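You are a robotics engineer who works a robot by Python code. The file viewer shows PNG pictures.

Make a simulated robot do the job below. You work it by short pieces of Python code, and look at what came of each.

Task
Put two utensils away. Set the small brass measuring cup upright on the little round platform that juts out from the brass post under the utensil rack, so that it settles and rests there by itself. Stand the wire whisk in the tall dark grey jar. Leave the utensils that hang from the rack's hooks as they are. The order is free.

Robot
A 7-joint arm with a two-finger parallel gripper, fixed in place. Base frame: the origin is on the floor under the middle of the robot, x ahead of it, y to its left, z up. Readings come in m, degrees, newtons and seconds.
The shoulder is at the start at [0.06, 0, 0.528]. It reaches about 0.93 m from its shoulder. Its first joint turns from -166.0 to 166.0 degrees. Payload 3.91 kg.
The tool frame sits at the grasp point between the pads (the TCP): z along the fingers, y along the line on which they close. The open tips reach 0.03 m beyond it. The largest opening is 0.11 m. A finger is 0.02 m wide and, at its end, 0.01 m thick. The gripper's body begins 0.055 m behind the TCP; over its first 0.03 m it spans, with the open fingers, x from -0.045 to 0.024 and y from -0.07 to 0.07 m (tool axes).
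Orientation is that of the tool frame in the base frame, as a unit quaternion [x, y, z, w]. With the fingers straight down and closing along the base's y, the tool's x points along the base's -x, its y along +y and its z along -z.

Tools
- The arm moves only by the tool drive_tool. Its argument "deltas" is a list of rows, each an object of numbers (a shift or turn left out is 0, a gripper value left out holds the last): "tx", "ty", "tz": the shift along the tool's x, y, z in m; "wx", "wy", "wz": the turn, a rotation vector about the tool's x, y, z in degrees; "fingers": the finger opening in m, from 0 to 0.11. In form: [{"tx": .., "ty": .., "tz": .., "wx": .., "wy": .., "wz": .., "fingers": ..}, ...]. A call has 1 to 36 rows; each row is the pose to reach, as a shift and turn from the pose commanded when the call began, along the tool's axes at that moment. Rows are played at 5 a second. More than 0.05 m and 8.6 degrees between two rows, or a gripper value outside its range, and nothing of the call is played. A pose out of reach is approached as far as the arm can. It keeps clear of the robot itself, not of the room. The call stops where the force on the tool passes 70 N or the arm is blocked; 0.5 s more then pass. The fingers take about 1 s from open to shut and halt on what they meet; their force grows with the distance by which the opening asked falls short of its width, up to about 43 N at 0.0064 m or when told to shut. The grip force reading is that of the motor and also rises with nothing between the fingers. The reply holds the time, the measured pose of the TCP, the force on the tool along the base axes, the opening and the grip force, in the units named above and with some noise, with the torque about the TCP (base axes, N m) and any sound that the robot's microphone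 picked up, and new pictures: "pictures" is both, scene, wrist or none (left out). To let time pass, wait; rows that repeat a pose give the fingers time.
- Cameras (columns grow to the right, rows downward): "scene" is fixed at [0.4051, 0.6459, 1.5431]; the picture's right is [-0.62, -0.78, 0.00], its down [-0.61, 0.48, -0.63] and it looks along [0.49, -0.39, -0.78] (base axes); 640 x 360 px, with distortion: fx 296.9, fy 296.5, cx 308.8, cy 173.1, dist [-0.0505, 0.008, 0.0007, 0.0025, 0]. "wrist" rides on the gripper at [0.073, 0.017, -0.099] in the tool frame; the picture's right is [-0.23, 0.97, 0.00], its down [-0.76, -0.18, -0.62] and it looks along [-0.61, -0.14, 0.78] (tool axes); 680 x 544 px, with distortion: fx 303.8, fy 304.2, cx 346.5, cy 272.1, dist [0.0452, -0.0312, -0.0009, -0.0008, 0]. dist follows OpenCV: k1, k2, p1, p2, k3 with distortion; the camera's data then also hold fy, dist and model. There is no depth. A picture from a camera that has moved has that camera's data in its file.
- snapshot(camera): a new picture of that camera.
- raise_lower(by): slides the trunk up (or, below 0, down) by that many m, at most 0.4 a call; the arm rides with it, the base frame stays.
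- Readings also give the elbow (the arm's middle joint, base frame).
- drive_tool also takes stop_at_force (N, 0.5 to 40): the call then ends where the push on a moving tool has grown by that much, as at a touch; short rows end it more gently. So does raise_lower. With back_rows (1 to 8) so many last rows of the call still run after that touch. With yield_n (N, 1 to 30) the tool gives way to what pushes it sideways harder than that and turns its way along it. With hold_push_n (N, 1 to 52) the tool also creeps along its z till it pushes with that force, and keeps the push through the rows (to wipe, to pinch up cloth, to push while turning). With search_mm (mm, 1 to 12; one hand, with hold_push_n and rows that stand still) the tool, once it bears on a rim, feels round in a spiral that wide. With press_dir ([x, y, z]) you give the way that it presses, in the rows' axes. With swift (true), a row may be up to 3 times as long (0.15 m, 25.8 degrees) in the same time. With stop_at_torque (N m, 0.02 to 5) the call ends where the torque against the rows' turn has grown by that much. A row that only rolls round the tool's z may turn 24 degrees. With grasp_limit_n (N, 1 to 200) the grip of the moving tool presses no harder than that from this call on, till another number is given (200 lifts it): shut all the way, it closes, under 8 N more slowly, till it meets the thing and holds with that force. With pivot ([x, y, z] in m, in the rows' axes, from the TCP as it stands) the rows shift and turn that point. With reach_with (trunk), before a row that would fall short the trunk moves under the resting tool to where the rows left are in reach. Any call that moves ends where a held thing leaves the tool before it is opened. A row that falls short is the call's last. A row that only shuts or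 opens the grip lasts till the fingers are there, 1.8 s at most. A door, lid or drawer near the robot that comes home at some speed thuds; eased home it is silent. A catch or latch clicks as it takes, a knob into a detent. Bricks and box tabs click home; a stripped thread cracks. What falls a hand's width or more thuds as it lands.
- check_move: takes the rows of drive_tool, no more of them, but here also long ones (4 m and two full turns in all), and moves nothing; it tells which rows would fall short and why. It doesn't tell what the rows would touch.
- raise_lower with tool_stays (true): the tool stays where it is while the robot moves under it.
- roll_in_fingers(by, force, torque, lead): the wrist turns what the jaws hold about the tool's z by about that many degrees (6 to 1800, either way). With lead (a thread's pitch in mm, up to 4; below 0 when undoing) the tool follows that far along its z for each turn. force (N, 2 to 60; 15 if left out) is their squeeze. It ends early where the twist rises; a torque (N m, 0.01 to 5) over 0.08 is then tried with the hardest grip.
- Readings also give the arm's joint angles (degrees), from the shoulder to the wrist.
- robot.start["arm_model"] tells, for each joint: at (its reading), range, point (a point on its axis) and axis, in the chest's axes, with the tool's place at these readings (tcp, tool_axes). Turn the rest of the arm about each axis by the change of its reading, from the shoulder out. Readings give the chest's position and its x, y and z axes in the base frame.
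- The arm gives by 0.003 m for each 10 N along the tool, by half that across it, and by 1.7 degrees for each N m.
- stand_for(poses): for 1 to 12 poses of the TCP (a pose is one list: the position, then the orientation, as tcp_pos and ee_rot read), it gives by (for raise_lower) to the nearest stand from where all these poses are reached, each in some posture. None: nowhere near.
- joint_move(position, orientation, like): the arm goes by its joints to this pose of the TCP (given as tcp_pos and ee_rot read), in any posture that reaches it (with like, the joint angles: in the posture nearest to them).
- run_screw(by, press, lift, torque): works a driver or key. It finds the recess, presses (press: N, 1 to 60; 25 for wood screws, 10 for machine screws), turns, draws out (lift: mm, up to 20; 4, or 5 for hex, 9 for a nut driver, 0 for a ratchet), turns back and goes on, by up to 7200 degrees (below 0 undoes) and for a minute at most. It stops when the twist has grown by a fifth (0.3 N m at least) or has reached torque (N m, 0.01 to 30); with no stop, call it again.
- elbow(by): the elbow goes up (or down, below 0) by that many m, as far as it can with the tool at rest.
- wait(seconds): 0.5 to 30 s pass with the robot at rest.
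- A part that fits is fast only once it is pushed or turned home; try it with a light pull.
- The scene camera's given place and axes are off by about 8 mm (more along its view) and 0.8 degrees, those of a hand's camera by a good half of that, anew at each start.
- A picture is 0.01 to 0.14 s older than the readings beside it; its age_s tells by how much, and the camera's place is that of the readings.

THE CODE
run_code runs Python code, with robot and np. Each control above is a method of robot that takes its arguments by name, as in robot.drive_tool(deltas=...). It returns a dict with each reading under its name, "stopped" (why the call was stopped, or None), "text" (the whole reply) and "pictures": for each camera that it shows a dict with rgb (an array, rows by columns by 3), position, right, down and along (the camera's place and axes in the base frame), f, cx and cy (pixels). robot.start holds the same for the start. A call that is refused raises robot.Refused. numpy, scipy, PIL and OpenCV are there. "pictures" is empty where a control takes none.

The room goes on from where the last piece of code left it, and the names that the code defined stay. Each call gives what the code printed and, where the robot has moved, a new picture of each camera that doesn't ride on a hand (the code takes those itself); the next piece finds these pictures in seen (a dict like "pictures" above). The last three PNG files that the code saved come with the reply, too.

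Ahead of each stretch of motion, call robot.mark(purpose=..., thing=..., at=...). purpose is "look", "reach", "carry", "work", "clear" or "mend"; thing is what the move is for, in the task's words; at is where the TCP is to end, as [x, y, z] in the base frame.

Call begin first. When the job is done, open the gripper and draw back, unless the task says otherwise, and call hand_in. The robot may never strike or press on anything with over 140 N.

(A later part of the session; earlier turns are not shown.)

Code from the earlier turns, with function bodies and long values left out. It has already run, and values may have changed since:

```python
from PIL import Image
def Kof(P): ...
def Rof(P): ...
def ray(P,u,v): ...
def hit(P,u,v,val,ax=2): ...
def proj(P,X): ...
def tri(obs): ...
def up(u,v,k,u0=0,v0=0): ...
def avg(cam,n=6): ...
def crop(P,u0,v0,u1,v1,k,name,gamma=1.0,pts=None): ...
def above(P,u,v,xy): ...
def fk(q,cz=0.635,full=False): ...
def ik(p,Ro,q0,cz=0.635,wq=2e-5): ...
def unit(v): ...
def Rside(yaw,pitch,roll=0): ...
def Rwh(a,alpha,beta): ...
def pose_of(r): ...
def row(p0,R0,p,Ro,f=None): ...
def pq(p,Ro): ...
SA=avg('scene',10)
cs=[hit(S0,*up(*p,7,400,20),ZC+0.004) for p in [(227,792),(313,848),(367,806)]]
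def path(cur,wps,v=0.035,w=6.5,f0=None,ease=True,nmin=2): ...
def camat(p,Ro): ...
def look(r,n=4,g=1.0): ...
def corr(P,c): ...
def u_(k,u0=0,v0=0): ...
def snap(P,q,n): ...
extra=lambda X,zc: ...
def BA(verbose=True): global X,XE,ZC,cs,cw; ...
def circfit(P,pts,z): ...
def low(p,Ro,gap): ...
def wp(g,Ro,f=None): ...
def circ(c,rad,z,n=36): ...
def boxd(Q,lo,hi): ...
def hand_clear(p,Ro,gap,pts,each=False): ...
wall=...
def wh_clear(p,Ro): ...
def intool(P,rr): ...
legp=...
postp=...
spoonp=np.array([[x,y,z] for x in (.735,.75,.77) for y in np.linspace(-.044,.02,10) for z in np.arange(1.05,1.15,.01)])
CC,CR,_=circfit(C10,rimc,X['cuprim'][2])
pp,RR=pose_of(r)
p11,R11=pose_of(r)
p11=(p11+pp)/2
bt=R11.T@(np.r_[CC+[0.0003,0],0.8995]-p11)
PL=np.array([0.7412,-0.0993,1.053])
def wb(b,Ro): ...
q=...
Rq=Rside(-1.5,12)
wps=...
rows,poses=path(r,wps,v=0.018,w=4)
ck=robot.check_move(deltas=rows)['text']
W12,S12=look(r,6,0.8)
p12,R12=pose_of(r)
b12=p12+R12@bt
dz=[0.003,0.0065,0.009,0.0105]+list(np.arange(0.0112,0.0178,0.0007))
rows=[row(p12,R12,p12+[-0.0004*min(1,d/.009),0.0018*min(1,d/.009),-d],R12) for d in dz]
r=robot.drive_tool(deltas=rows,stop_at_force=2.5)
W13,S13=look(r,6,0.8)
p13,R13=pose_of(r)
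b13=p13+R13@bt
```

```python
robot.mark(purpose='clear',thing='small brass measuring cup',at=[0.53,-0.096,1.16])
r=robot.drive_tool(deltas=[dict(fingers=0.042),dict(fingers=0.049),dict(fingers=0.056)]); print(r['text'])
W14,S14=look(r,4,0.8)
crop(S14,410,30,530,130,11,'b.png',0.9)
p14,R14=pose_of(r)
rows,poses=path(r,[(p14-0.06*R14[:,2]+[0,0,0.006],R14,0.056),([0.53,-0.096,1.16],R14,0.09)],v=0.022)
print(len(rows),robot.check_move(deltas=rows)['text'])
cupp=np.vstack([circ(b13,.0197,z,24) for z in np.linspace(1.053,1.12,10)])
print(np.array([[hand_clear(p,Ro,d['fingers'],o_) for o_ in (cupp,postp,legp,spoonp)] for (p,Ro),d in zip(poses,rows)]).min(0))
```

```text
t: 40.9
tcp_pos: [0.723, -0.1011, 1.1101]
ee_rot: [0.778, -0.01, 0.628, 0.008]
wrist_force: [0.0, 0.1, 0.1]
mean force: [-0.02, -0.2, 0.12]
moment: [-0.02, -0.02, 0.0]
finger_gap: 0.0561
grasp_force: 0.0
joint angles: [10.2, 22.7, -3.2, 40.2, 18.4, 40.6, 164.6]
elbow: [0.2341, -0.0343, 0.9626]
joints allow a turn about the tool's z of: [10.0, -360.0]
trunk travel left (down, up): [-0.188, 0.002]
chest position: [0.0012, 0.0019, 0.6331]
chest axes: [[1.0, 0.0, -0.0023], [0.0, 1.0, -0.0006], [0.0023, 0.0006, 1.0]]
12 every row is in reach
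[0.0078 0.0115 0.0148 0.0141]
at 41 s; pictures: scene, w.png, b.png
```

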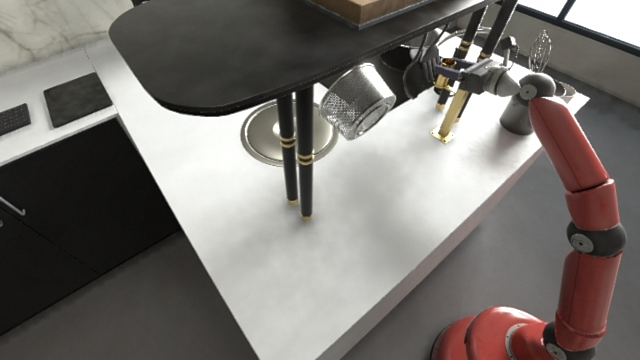

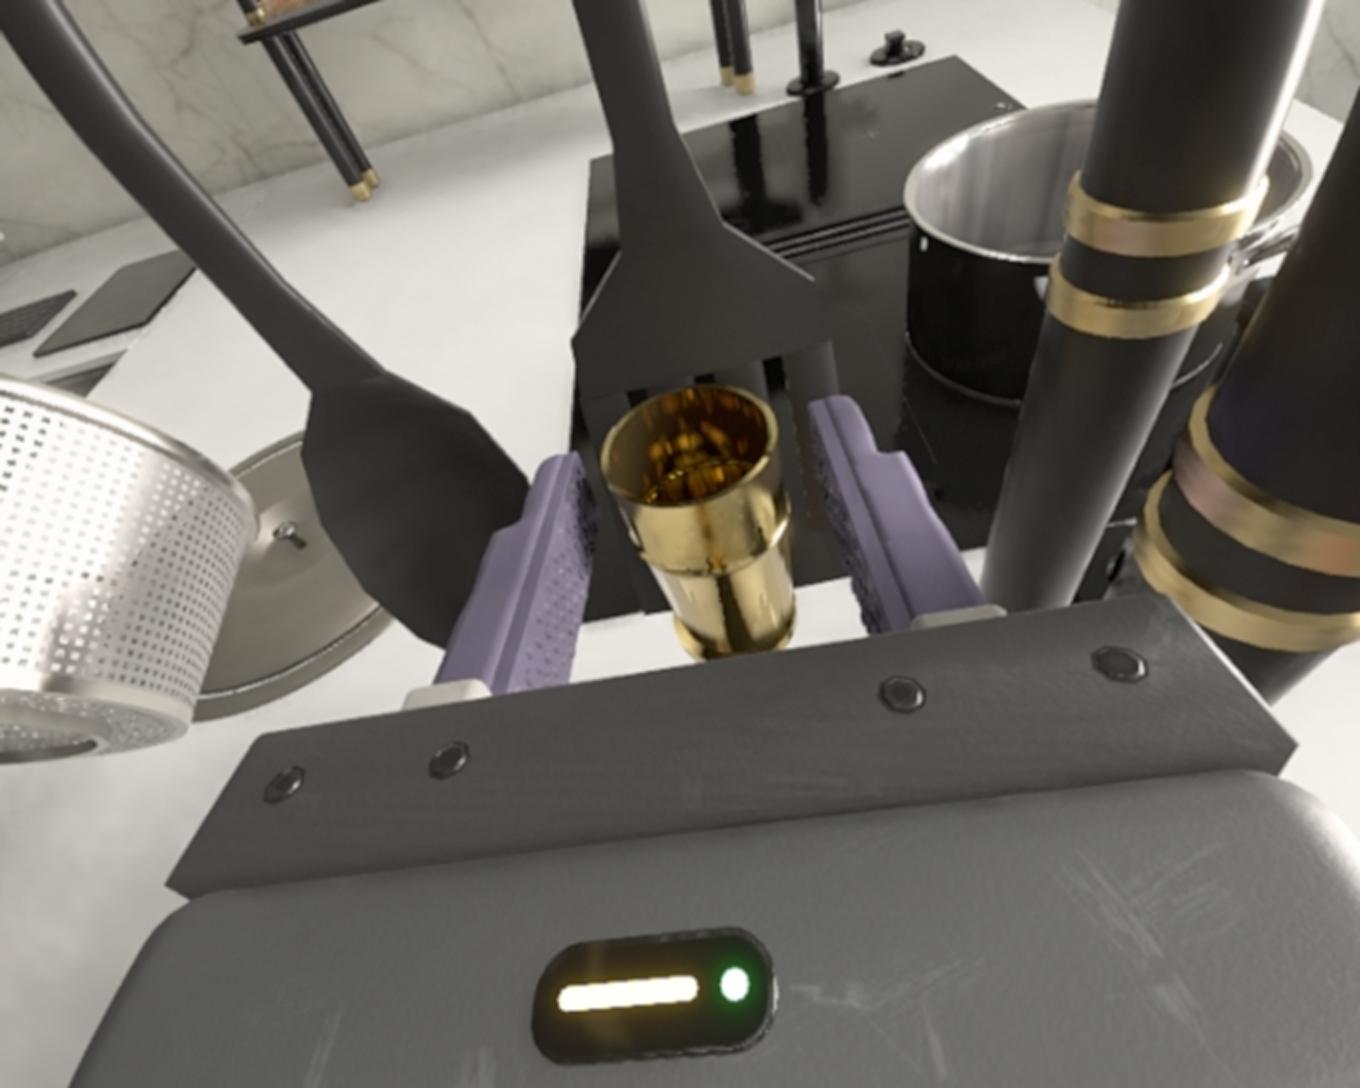

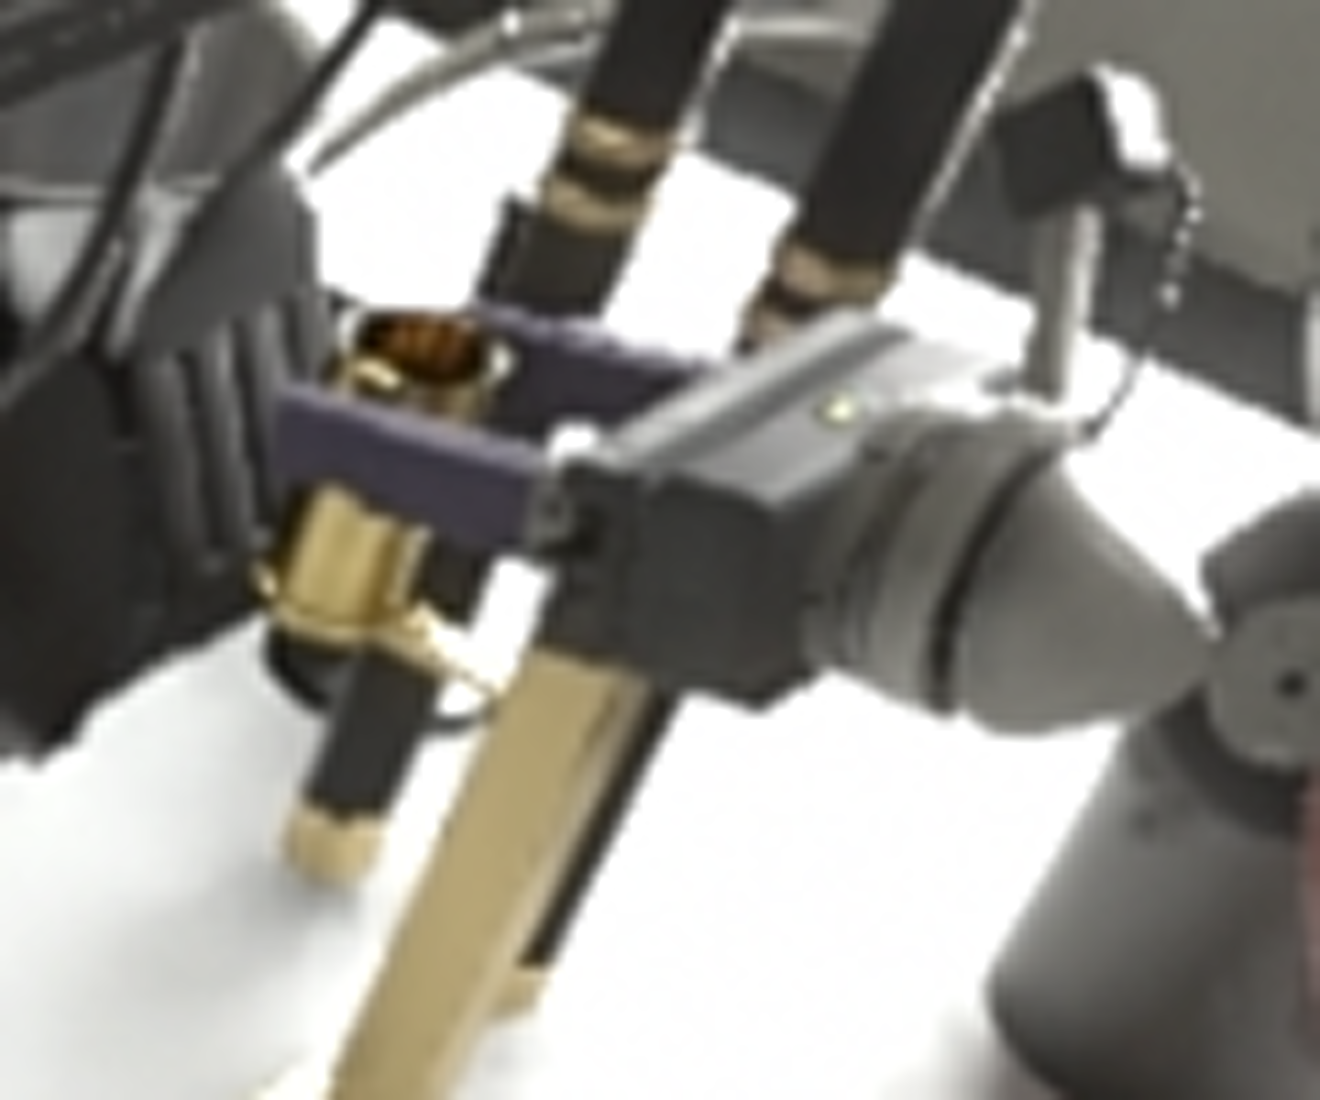

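```python
r=robot.drive_tool(deltas=rows); print(r['text'])
W15,S15=look(r,6,0.9)
crop(S15,300,0,640,190,5,'b.png',0.9)
d=np.abs(S15['rgb'].astype(int)-SA['rgb'].astype(int)).max(2)
Image.fromarray(np.clip(d*3,0,255).astype(np.uint8)).resize((1280,720)).save('d.png')
```

```text
t: 43.8
tcp_pos: [0.5297, -0.0933, 1.1581]
ee_rot: [0.777, -0.008, 0.63, 0.007]
wrist_force: [0.6, 1.0, -0.8]
moment: [0.03, -0.01, 0.01]
finger_gap: 0.0883
grasp_force: 0.1
joint angles: [12.9, -7.0, -4.4, 69.8, 23.4, 42.1, 158.3]
elbow: [0.052, -0.0023, 1.0078]
joints allow a turn about the tool's z of: [10.0, -340.0]
trunk travel left (down, up): [-0.188, 0.002]
chest position: [0.0008, -0.0003, 0.633]
chest axes: [[1.0, 0.0, -0.0008], [0.0, 1.0, -0.0007], [0.0008, 0.0007, 1.0]]
at 44 s; pictures: scene, w.png, b.png, d.png
```

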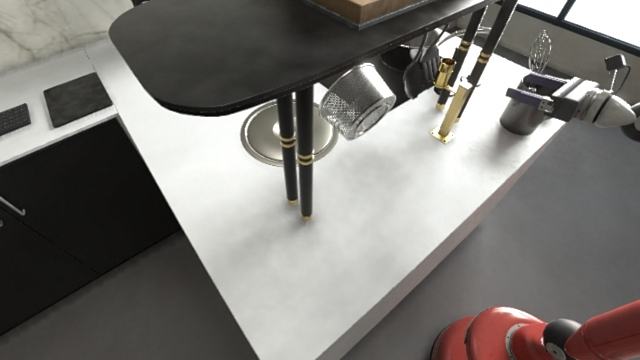

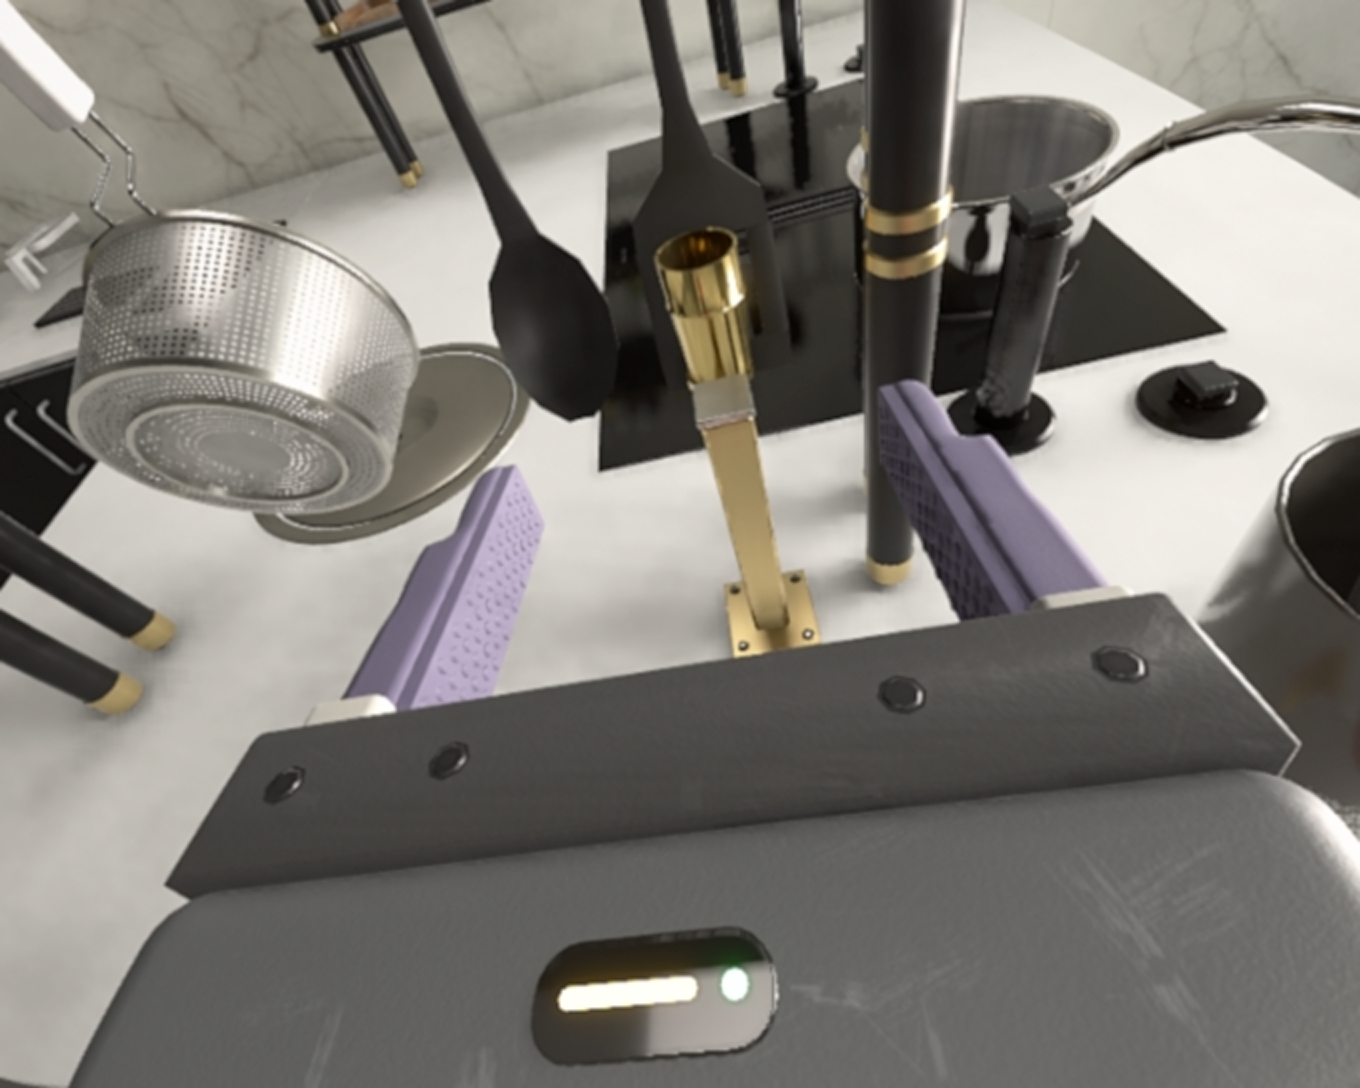

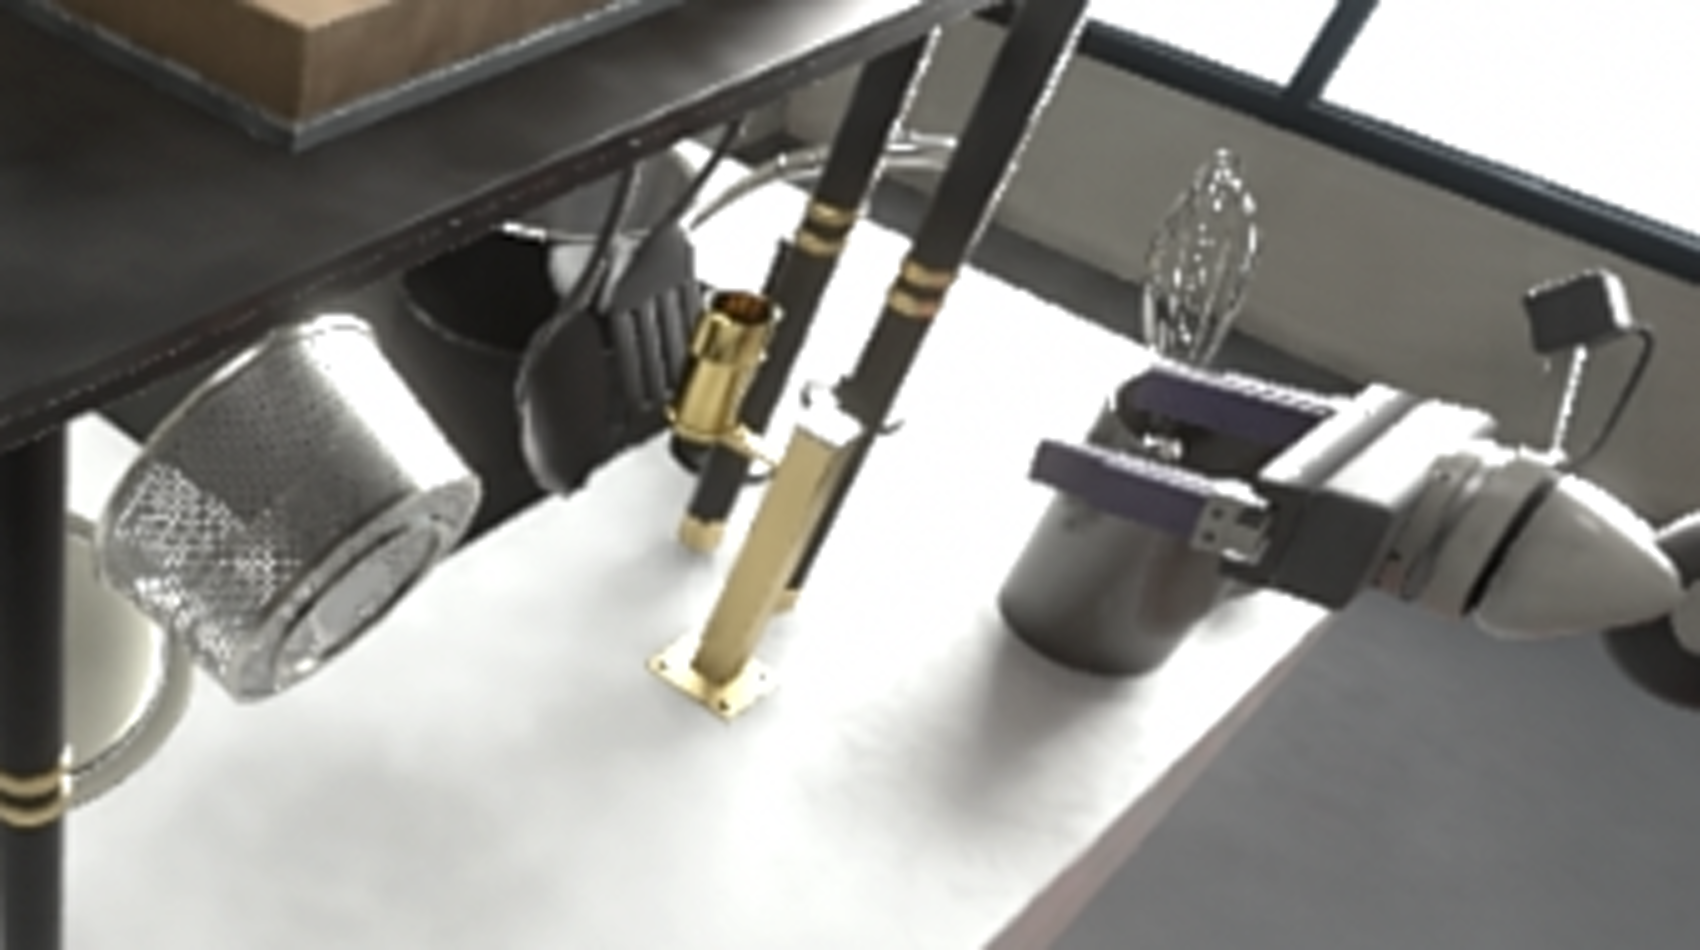

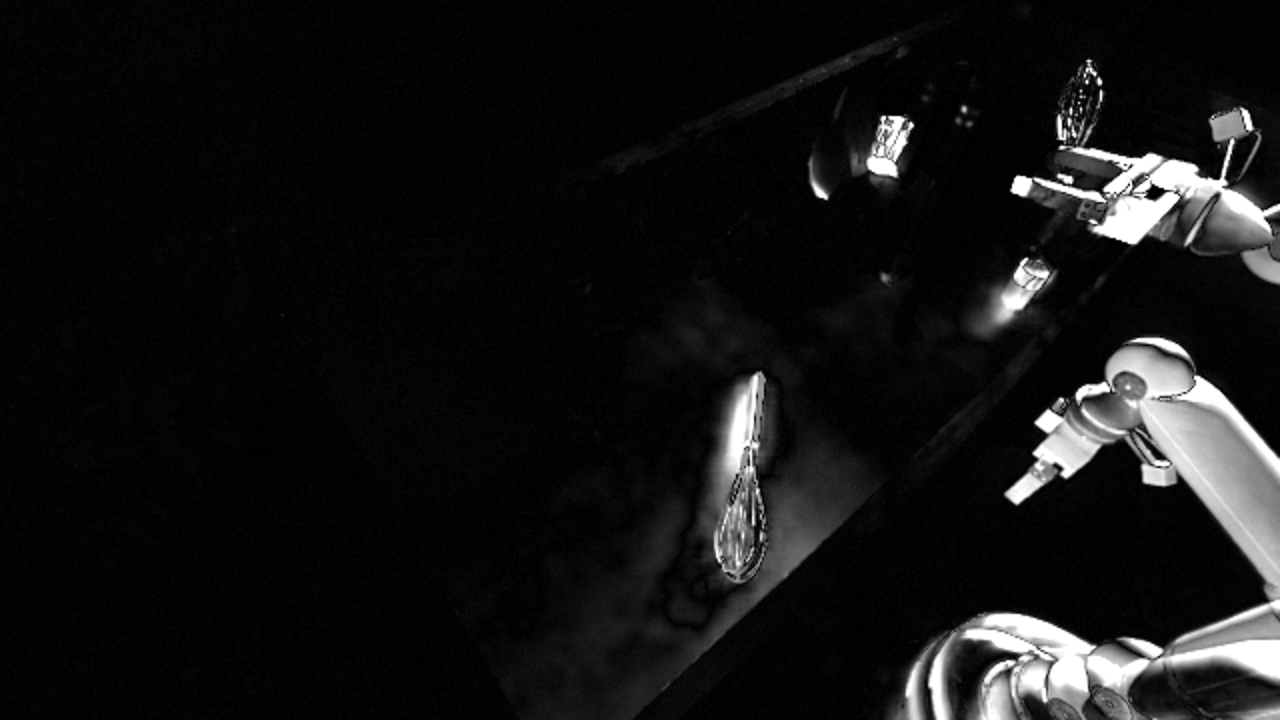

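Request:
hand_in()

```text
Handed in.
```

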